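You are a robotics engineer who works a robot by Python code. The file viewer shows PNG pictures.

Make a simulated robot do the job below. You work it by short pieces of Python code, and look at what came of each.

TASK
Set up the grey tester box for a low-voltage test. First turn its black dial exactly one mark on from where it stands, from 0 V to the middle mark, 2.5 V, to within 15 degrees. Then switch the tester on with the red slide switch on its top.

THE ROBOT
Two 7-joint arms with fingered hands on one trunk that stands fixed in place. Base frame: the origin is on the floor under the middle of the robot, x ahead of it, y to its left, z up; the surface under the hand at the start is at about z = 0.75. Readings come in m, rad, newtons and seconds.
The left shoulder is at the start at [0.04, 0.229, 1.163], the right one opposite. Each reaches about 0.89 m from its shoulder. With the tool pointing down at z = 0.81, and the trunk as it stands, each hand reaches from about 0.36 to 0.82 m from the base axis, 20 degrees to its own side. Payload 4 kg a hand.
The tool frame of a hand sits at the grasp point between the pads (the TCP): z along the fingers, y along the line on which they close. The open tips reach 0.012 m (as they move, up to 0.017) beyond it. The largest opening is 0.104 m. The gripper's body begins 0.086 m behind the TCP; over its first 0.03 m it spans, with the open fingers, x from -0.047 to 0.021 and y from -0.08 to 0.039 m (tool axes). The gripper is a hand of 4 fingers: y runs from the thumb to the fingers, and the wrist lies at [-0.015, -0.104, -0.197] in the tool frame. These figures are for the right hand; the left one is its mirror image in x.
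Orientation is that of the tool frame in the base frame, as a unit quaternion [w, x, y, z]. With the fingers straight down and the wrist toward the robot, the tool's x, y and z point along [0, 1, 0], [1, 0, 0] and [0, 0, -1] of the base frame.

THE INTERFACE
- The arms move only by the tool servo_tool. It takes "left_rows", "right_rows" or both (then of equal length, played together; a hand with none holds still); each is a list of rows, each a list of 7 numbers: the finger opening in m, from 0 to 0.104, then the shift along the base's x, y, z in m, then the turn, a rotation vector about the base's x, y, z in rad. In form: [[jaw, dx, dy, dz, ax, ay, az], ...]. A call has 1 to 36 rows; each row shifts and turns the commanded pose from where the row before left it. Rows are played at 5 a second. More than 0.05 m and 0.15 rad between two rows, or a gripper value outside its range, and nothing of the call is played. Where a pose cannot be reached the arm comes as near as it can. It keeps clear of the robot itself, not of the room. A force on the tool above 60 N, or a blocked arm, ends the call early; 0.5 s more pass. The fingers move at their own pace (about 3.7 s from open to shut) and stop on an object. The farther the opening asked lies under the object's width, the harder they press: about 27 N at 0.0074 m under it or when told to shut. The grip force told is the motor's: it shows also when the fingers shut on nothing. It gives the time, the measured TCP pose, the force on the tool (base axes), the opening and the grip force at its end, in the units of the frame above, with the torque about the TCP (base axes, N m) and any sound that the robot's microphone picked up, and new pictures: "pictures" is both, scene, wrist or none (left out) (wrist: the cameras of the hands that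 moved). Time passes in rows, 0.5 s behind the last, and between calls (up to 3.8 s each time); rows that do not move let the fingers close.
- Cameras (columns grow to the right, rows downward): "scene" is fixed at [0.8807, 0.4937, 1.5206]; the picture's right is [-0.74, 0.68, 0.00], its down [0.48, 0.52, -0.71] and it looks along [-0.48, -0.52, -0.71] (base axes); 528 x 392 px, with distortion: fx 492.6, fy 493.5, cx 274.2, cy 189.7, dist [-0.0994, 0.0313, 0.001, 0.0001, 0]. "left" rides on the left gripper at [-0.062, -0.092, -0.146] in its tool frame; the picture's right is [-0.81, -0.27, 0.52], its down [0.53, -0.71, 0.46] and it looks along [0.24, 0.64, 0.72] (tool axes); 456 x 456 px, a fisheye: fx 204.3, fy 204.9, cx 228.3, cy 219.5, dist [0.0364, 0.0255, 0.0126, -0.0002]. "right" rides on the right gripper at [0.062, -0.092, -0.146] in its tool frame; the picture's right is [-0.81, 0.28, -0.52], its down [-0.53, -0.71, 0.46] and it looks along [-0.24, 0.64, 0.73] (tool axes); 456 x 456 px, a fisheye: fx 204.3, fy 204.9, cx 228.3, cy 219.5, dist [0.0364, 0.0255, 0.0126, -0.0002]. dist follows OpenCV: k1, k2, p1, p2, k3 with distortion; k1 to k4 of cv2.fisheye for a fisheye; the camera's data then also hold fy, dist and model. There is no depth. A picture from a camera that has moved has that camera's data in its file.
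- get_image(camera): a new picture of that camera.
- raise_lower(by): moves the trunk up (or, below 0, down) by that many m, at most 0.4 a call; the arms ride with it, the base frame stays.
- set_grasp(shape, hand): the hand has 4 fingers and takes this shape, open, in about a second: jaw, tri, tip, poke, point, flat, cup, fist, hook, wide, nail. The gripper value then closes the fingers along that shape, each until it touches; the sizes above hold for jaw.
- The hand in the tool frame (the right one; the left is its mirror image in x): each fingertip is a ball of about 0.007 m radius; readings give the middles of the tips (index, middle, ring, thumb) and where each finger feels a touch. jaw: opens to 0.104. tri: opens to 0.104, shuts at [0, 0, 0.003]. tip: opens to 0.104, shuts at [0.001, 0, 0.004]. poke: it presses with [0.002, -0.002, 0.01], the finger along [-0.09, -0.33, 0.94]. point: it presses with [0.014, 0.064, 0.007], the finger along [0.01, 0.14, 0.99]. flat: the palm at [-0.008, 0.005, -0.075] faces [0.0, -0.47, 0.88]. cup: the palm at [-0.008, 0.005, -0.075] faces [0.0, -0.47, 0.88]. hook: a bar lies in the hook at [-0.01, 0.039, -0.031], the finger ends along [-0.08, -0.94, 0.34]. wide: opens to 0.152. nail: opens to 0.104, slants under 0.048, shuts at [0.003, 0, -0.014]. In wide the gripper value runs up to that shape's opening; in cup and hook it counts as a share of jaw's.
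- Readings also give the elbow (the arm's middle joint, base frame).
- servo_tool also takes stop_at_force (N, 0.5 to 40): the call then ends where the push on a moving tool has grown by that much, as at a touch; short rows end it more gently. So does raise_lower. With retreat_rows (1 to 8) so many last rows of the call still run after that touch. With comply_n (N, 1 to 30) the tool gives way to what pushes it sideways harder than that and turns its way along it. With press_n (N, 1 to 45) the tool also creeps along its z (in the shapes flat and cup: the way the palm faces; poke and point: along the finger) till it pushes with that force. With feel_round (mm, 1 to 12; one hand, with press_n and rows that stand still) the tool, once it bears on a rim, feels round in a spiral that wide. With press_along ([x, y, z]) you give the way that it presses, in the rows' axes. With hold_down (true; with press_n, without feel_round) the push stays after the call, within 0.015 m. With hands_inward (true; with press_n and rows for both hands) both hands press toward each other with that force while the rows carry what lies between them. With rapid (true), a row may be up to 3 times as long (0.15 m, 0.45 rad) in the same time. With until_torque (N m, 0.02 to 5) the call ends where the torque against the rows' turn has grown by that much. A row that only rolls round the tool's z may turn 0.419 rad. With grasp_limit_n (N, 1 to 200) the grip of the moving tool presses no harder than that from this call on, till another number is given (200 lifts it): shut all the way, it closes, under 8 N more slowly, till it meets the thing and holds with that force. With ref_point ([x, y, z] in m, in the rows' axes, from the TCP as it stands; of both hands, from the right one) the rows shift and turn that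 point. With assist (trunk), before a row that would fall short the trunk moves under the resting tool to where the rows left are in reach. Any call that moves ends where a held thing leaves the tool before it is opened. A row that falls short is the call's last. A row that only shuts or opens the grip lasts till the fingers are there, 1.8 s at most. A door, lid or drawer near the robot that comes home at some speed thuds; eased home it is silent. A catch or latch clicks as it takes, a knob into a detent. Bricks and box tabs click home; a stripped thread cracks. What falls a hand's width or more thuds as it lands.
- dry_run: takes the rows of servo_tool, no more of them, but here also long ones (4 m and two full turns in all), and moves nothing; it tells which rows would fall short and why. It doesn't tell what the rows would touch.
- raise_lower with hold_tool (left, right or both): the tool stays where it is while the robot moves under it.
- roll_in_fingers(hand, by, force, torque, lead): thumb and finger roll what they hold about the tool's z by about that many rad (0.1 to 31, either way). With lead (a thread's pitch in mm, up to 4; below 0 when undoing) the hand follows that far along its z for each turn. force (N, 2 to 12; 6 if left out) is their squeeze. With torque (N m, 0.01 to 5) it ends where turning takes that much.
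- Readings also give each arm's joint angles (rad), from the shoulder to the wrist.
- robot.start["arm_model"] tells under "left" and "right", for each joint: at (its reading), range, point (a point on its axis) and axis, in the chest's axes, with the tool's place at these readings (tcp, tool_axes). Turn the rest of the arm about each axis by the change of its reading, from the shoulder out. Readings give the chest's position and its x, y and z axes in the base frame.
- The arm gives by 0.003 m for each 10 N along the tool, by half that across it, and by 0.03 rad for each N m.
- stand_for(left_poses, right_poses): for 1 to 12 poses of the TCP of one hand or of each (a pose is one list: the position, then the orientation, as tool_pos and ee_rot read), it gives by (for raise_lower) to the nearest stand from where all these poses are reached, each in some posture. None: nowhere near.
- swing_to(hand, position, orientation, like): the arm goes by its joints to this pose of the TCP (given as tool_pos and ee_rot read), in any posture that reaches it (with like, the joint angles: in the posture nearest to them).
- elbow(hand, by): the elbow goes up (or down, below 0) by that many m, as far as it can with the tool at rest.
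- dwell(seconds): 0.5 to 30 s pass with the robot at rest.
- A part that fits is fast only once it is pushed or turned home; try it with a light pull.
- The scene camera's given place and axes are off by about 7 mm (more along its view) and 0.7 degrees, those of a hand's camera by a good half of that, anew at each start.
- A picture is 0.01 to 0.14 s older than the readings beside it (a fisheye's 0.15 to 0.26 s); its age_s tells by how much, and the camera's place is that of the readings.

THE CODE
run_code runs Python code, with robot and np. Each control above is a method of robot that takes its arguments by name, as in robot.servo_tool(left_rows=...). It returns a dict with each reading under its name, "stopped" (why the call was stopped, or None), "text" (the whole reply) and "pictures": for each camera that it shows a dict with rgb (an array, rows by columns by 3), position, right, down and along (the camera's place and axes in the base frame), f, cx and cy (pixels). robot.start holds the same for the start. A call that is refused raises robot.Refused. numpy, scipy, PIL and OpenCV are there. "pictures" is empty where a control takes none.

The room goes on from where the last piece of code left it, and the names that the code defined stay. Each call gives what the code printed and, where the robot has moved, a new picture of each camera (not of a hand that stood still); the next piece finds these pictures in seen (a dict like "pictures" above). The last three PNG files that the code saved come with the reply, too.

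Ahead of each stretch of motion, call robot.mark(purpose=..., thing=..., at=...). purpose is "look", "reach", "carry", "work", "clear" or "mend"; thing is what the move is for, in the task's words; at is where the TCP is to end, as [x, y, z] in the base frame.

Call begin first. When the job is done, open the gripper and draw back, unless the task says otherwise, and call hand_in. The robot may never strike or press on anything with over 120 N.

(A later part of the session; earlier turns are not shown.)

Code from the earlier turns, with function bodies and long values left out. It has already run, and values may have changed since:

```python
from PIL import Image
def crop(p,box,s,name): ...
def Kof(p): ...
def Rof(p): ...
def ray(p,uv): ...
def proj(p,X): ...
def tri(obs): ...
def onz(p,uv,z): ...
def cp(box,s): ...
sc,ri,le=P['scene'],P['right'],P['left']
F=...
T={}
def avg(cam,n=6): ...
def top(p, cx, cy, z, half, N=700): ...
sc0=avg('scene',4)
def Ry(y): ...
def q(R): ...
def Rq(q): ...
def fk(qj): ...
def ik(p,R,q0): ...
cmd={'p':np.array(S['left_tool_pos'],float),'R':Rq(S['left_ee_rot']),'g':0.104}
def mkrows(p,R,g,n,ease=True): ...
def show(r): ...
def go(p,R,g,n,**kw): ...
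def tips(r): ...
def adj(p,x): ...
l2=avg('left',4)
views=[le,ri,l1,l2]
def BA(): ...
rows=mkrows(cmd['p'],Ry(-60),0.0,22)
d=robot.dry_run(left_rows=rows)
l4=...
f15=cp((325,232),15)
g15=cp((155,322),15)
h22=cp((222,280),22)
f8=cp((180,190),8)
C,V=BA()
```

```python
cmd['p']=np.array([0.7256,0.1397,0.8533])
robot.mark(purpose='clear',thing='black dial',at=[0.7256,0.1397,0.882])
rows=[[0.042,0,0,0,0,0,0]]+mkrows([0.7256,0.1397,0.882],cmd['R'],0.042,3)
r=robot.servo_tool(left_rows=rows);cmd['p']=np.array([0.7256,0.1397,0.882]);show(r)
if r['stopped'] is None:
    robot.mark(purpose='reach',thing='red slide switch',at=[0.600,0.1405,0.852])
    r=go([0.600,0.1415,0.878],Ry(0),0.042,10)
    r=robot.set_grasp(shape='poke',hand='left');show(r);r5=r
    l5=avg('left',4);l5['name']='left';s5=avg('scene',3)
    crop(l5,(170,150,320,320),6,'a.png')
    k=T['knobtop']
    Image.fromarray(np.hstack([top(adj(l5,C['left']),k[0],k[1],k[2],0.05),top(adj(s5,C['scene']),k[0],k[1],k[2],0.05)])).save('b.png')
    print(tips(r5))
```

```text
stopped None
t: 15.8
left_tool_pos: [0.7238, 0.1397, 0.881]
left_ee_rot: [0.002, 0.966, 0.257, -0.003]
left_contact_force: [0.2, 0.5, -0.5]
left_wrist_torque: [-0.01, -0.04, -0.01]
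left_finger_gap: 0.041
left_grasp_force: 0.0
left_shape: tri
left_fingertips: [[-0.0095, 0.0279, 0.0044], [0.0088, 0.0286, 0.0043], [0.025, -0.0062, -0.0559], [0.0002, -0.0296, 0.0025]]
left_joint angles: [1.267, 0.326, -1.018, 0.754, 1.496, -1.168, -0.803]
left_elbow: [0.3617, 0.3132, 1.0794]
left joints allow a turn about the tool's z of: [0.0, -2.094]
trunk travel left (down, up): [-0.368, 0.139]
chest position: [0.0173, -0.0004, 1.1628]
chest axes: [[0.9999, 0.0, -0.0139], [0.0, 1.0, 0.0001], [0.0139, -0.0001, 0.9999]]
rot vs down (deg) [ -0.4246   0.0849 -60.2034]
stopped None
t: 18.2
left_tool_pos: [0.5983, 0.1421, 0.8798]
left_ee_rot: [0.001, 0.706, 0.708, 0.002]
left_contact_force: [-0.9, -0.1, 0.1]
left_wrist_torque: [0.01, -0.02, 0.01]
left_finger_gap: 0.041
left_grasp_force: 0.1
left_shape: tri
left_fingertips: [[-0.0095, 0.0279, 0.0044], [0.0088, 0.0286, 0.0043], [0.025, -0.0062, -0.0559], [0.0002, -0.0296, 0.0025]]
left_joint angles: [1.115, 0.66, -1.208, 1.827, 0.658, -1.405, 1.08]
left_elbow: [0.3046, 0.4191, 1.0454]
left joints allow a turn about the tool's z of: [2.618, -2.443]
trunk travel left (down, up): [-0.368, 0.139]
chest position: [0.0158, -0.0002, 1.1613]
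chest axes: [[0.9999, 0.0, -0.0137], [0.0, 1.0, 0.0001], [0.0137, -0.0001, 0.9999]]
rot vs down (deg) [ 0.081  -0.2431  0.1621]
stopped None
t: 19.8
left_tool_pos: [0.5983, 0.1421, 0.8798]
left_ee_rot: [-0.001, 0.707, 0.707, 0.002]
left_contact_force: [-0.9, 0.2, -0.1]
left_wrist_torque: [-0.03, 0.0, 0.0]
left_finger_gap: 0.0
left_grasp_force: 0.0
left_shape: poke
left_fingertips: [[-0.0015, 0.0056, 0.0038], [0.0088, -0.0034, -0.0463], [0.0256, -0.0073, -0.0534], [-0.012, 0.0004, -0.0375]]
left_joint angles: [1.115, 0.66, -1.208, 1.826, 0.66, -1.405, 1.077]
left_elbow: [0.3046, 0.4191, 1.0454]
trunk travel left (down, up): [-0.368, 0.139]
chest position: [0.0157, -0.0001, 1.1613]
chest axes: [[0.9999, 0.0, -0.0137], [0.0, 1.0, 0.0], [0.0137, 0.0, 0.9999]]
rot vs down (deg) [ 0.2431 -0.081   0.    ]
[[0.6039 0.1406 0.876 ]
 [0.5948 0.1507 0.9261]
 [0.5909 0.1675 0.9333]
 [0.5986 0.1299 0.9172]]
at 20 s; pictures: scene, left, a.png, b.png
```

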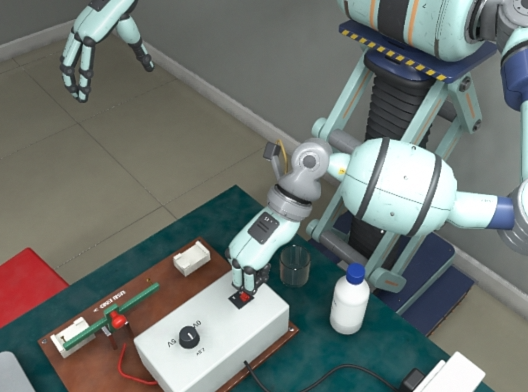

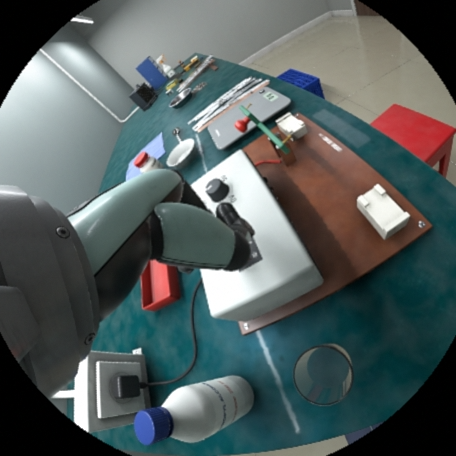

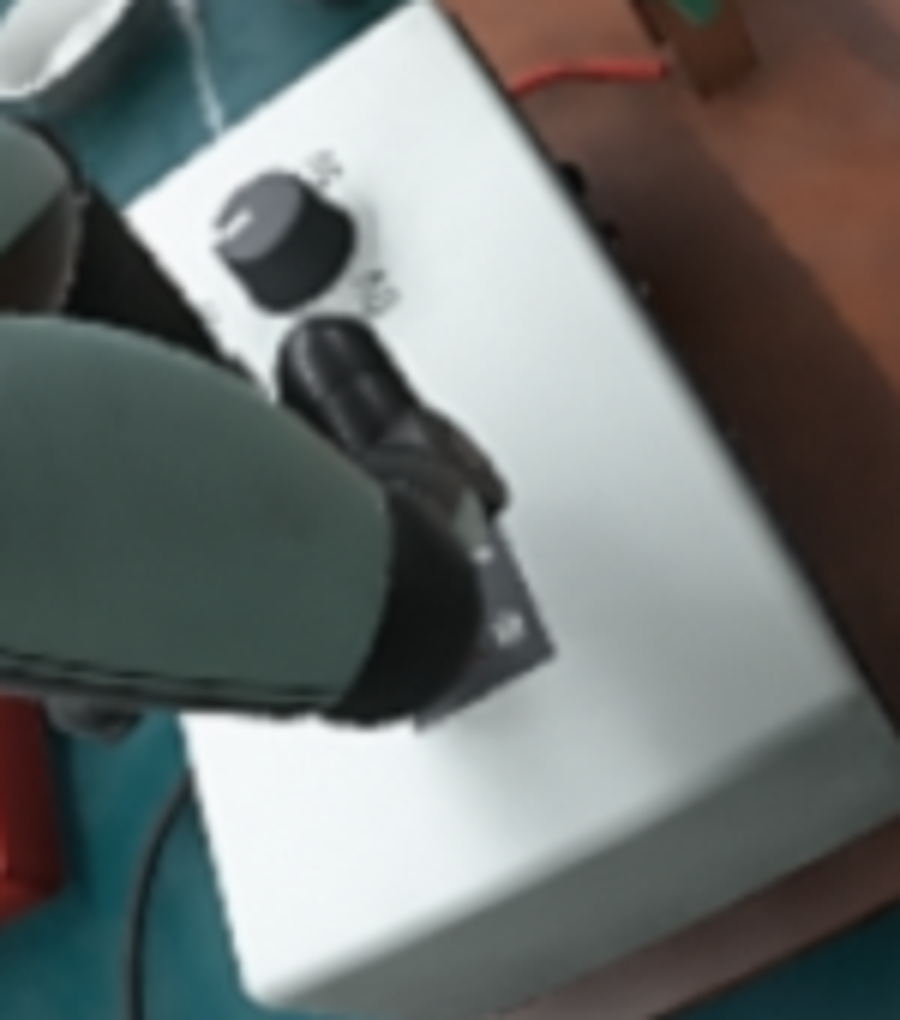

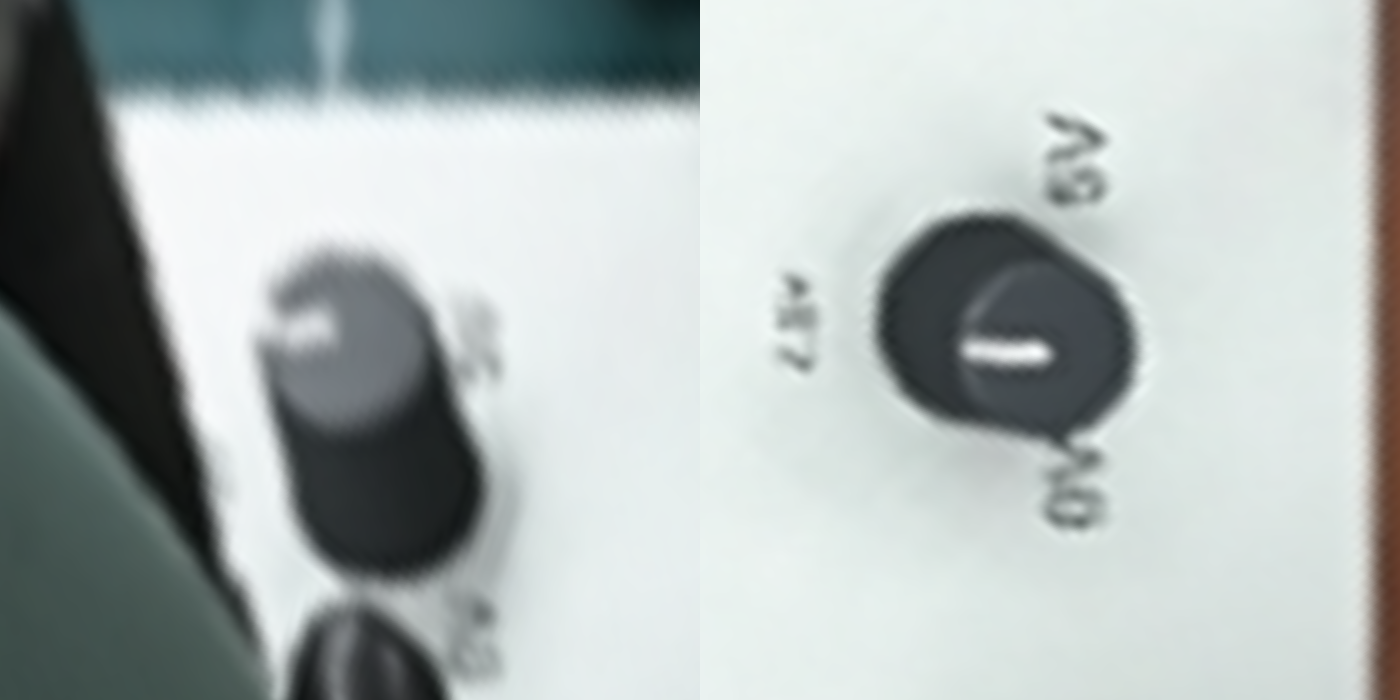

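```python
cmd['p']=np.array([0.599,0.1418,0.879])
robot.mark(purpose='reach',thing='red slide switch',at=[0.595,0.142,0.8518])
r=go([0.595,0.142,0.8518],Ry(0),0.0,5,stop_at_force=3);r6=r
print(tips(r6))
l6=avg('left',3);s6=avg('scene',3)
crop(l6,(190,210,290,310),8,'a.png');crop(s6,(215,265,285,325),14,'b.png')
print(proj(adj(s6,C['scene']),tips(r6)[0]))
```

```text
stopped None
t: 21.4
left_tool_pos: [0.5942, 0.1427, 0.8519]
left_ee_rot: [-0.001, 0.707, 0.707, 0.002]
left_contact_force: [-0.8, 0.0, -0.5]
left_wrist_torque: [-0.03, 0.02, -0.02]
left_finger_gap: 0.0
left_grasp_force: 0.1
left_shape: poke
left_fingertips: [[-0.0023, 0.0, 0.0027], [0.0093, -0.0042, -0.0475], [0.0248, -0.0067, -0.0554], [-0.0055, -0.0025, -0.0409]]
left_joint angles: [1.068, 0.661, -1.223, 1.817, 0.613, -1.367, 1.091]
left_elbow: [0.3015, 0.4176, 1.0334]
left joints allow a turn about the tool's z of: [2.618, -2.618]
trunk travel left (down, up): [-0.368, 0.139]
chest position: [0.0157, 0.0, 1.1613]
chest axes: [[0.9999, 0.0, -0.0137], [0.0, 1.0, -0.0001], [0.0137, 0.0001, 0.9999]]
rot vs down (deg) [ 0.2431 -0.081   0.    ]
[[0.5942 0.1404 0.8492]
 [0.5899 0.1518 0.8994]
 [0.5874 0.1673 0.9074]
 [0.5916 0.137  0.8928]]
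[[254.5001 286.2468]]
at 21 s; pictures: scene, left, a.png, b.png
```

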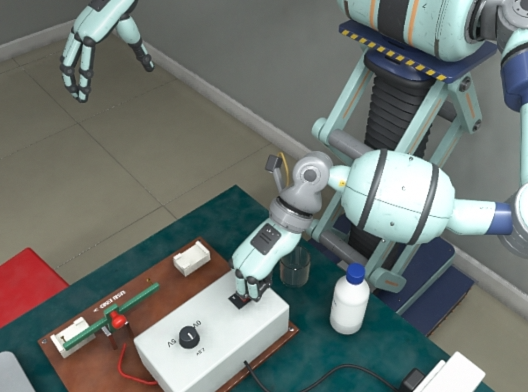

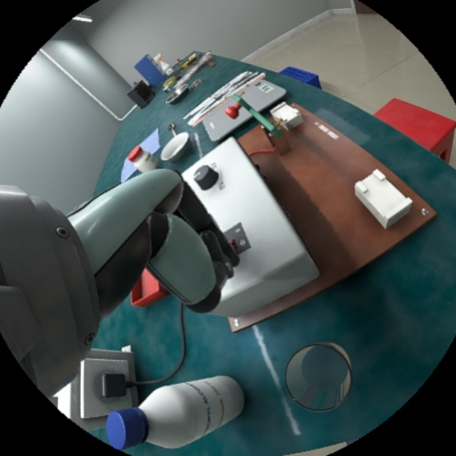

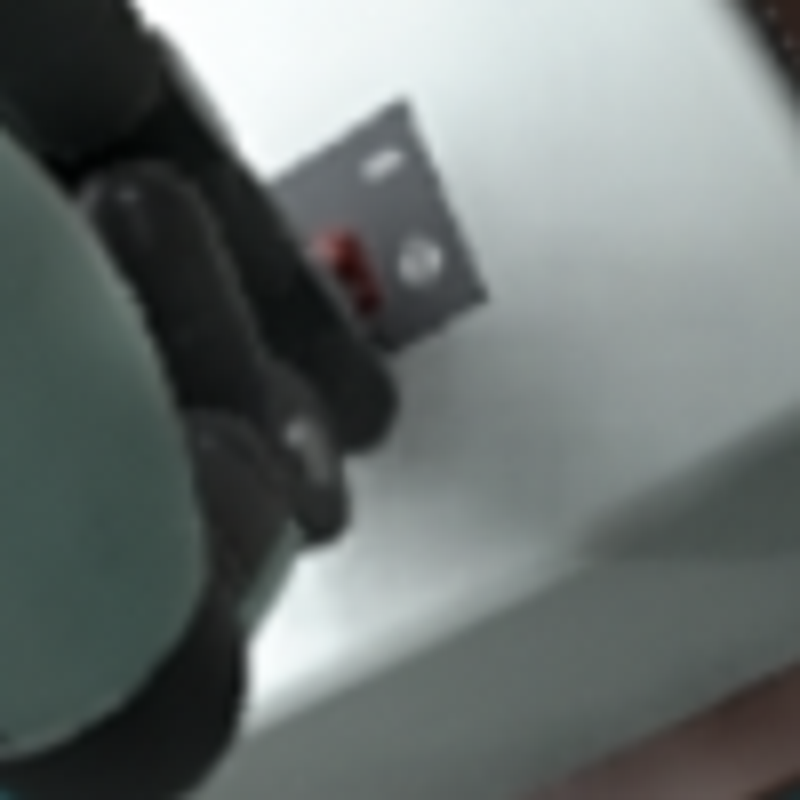

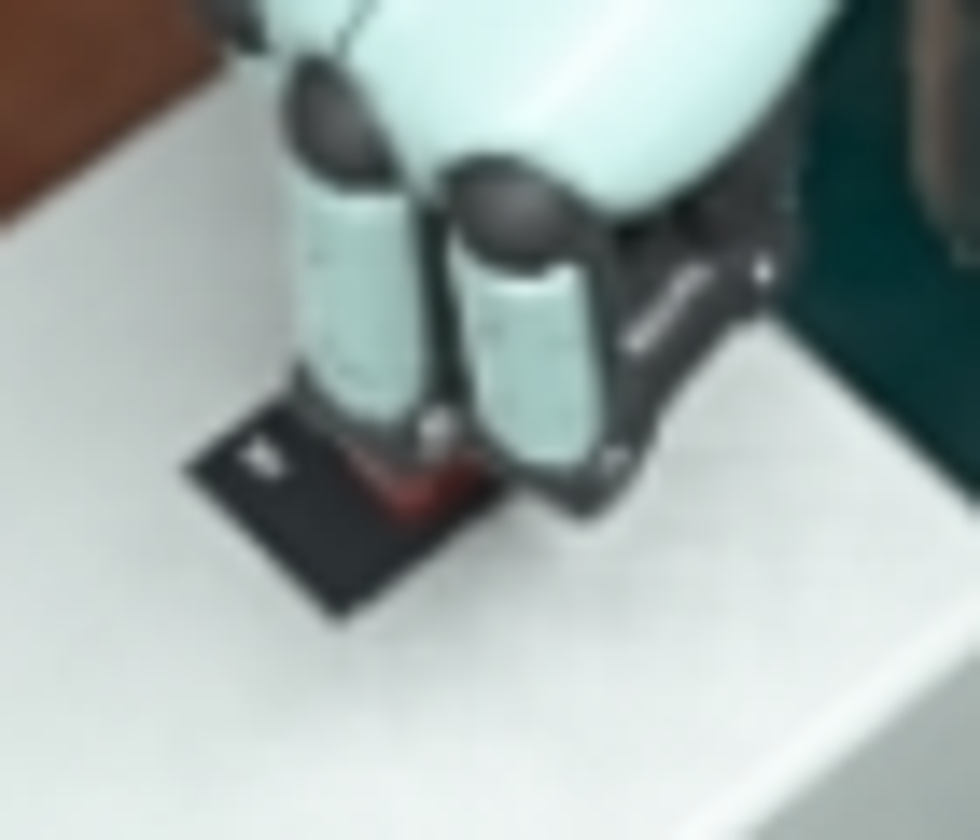

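```python
robot.mark(purpose='work',thing='red slide switch',at=[0.618,0.1425,0.8505])
rows=[[0,0.0045,0,-0.00075,0,0,0]]*2+[[0,0.0016,0,0,0,0,0]]*10
r=robot.servo_tool(left_rows=rows,stop_at_force=8);show(r);r7=r
print(tips(r7))
l7=avg('left',3);s7=avg('scene',3)
crop(l7,(190,210,290,310),8,'a.png')
Image.fromarray(np.hstack([top(adj(l6,C['left']),0.62,0.137,0.839,0.03,600),top(adj(l7,C['left']),0.62,0.137,0.839,0.03,600)])).save('b.png')
```

```text
stopped None
t: 24.3
left_tool_pos: [0.6176, 0.1412, 0.85]
left_ee_rot: [-0.002, 0.708, 0.706, 0.001]
left_contact_force: [-7.3, 1.3, 1.8]
left_wrist_torque: [-0.01, 0.05, -0.05]
left_finger_gap: 0.0
left_grasp_force: 0.1
left_shape: poke
left_fingertips: [[-0.0025, -0.0039, 0.002], [0.0093, -0.0042, -0.0475], [0.0248, -0.0067, -0.0554], [-0.0063, -0.0043, -0.0416]]
left_touch: [[-0.0067, 0.0014, 0.0066], -, -, -]
left_joint angles: [1.084, 0.621, -1.216, 1.717, 0.628, -1.328, 1.042]
left_elbow: [0.3059, 0.408, 1.0305]
left joints allow a turn about the tool's z of: [2.094, -2.094]
trunk travel left (down, up): [-0.368, 0.139]
chest position: [0.015, 0.0001, 1.1625]
chest axes: [[0.9999, 0.0, -0.0126], [0.0, 1.0, -0.0001], [0.0126, 0.0001, 0.9999]]
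heard: click
rot vs down (deg) [ 0.2431  0.081  -0.1621]
[[0.6137 0.1387 0.848 ]
 [0.6135 0.1503 0.8975]
 [0.611  0.1658 0.9055]
 [0.6133 0.1347 0.8916]]
at 24 s; pictures: scene, left, a.png, b.png
```

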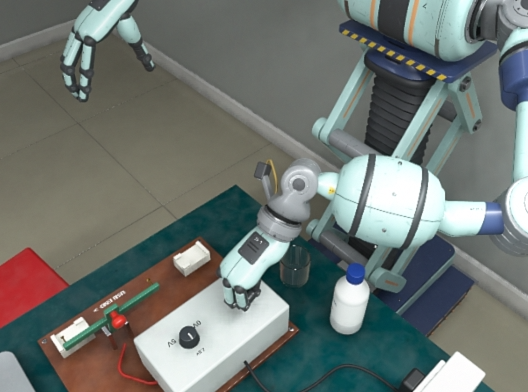

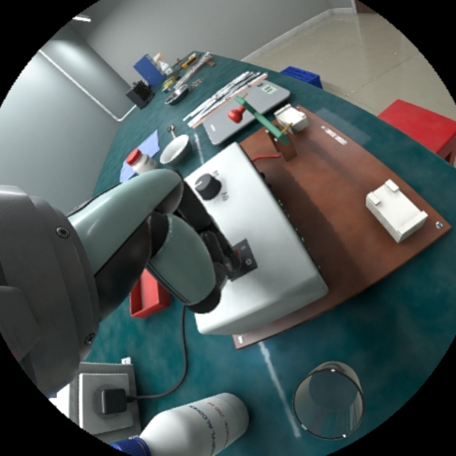

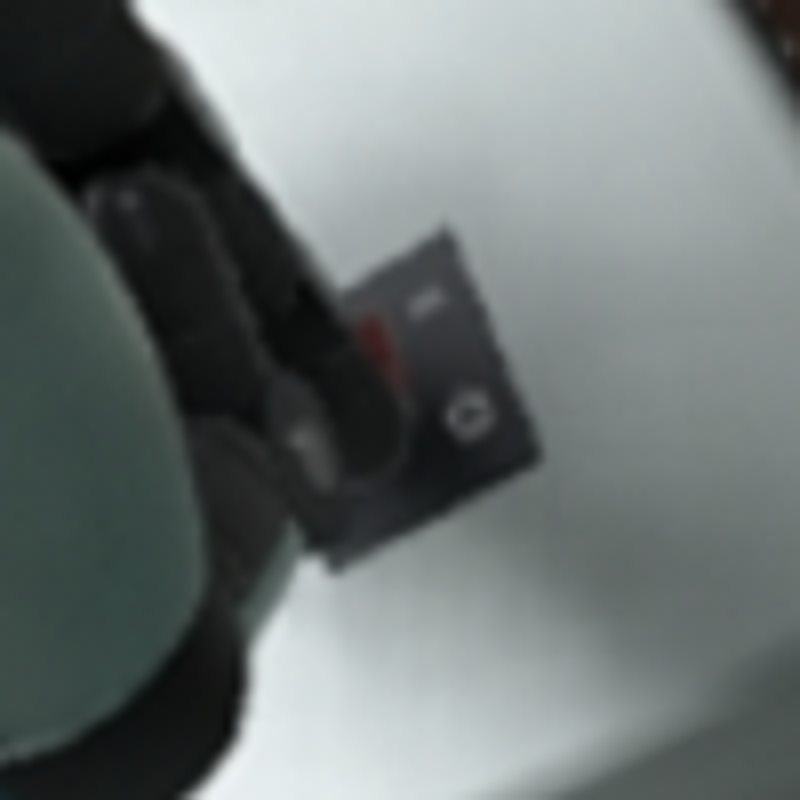

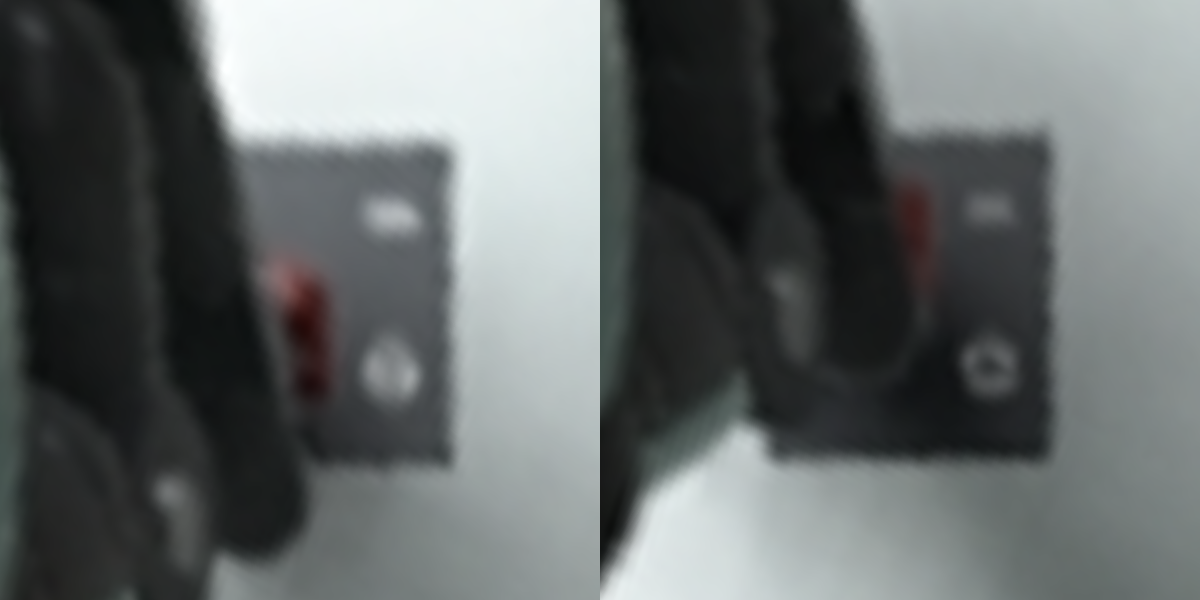

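```python
robot.mark(purpose='clear',thing='red slide switch',at=[0.55,0.17,1.0])
cmd['p']=np.array([0.62,0.142,0.8503])+np.array([-0.013,0,0.007])
rows=[[0.0,-0.007,0,0.001,0,0,0],[0.0,-0.006,0,0.006,0,0,0]]+mkrows([0.55,0.17,1.0],Ry(0),0.104,7)
r=robot.servo_tool(left_rows=rows);print(r['stopped'],[l for l in r['text'].split('\n') if 'heard' in l])
r=robot.set_grasp(shape='jaw',hand='left');show(r)
l8=avg('left',3);s8=avg('scene',4)
A=adj(sc0,C['scene']);B=adj(s8,C['scene']);k=T['knobtop']
Image.fromarray(np.vstack([np.hstack([top(A,0.62,0.137,0.839,0.03,500),top(B,0.62,0.137,0.839,0.03,500)]),np.hstack([top(A,k[0],k[1],k[2],0.05,500),top(B,k[0],k[1],k[2],0.05,500)])])).save('a.png')
Image.fromarray(np.vstack([sc0['rgb'][200:],s8['rgb'][200:]])).resize((1056,768),Image.BICUBIC).save('b.png')
r8=avg('right',3);crop(r8,(0,150,140,290),6,'c.png')
```

```text
None []
stopped None
t: 27.5
left_tool_pos: [0.5514, 0.1702, 1.0008]
left_ee_rot: [-0.001, 0.707, 0.707, 0.002]
left_contact_force: [-0.1, 0.2, -0.5]
left_wrist_torque: [-0.01, 0.0, 0.01]
left_finger_gap: 0.0965
left_grasp_force: 0.1
left_shape: jaw
left_fingertips: [[-0.0063, 0.0556, 0.0041], [0.0111, 0.0539, 0.0051], [0.0276, 0.0547, 0.0001], [0.0006, -0.0566, 0.0026]]
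left_joint angles: [1.264, 0.775, -1.063, 2.053, 0.888, -1.644, 1.072]
left_elbow: [0.2969, 0.4512, 1.0978]
trunk travel left (down, up): [-0.368, 0.139]
chest position: [0.0175, -0.0, 1.1634]
chest axes: [[0.9999, 0.0, -0.0137], [0.0, 1.0, 0.0], [0.0137, 0.0, 0.9999]]
rot vs down (deg) [ 0.2431 -0.081   0.    ]
at 31 s; pictures: scene, left, a.png, b.png, c.png
```

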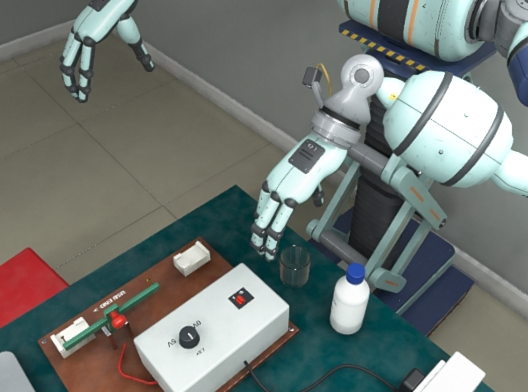

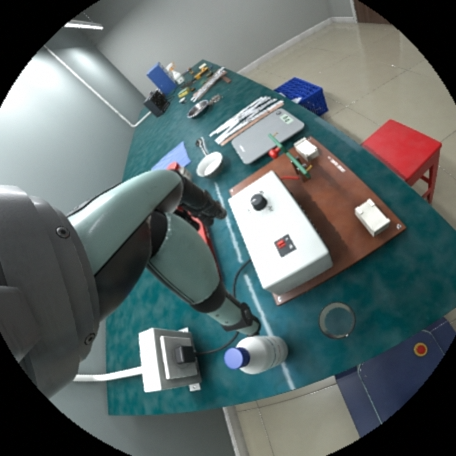

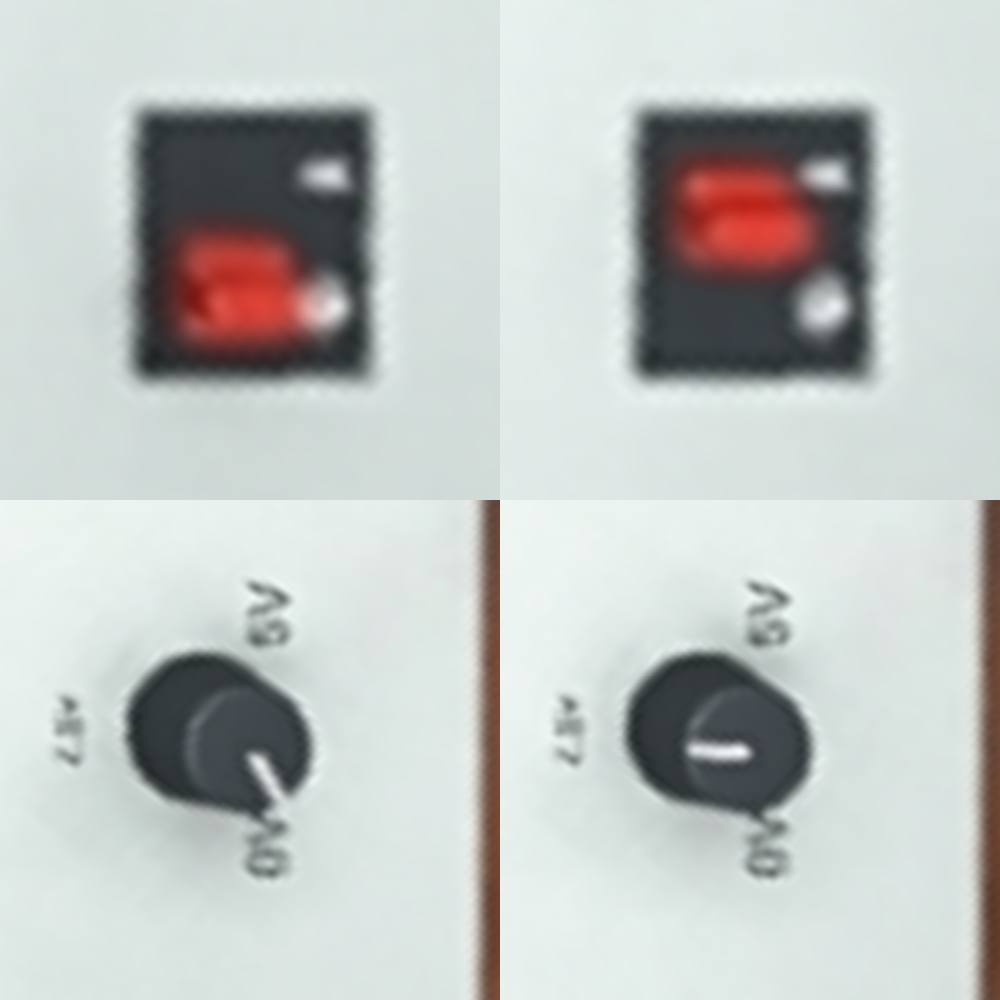

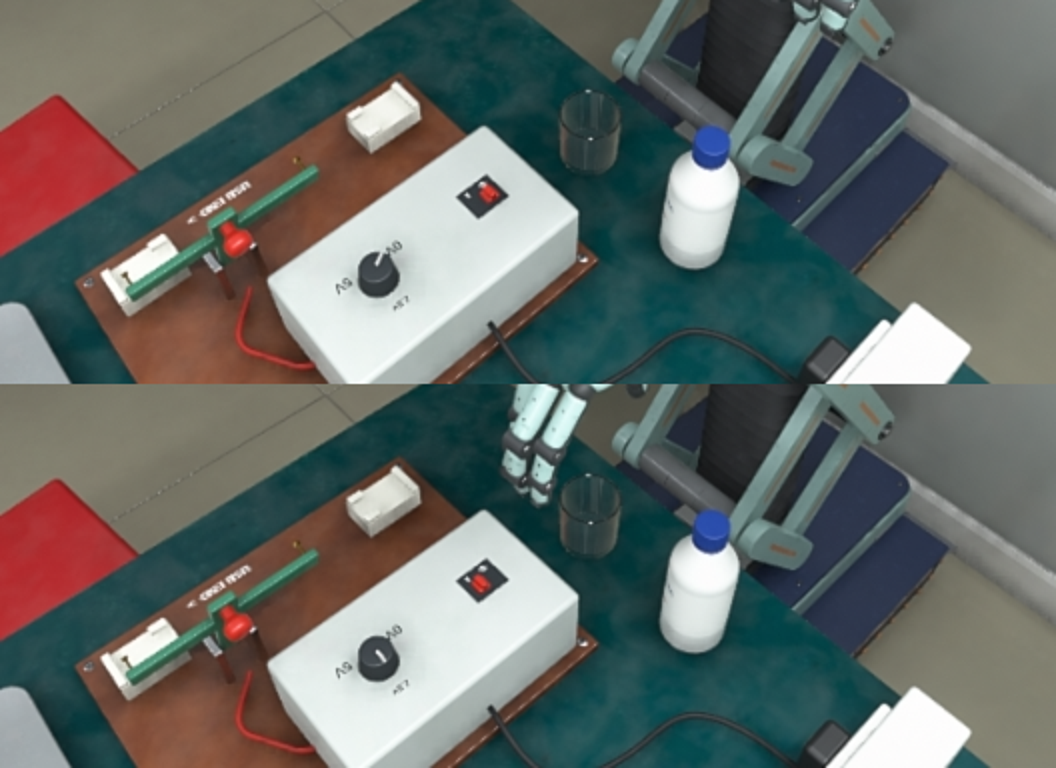

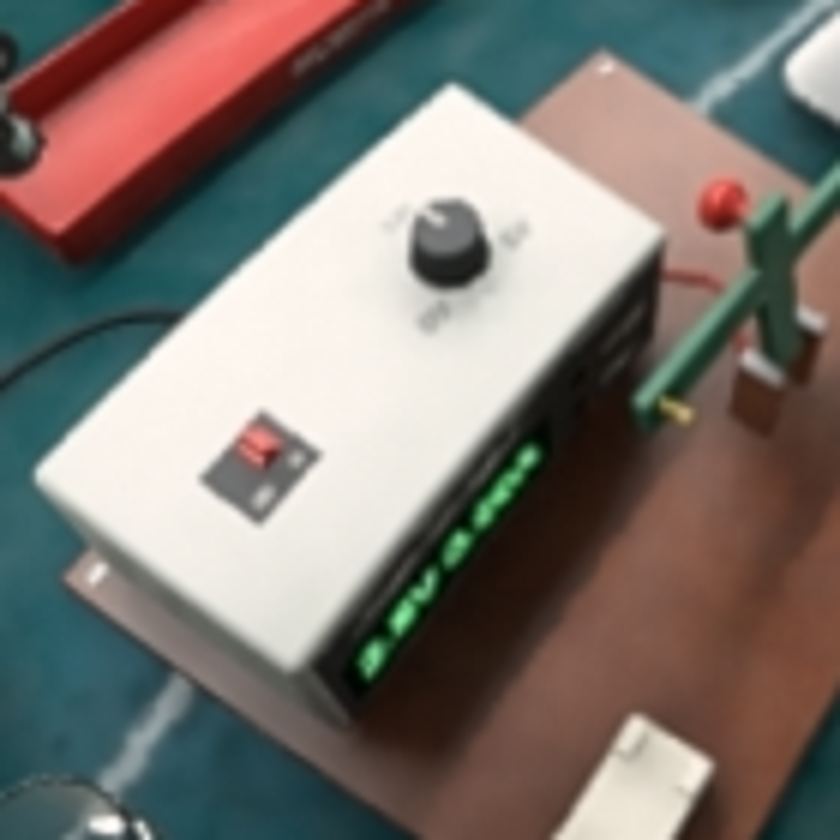

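Request:
hand_in()

```text
Handed in.
```

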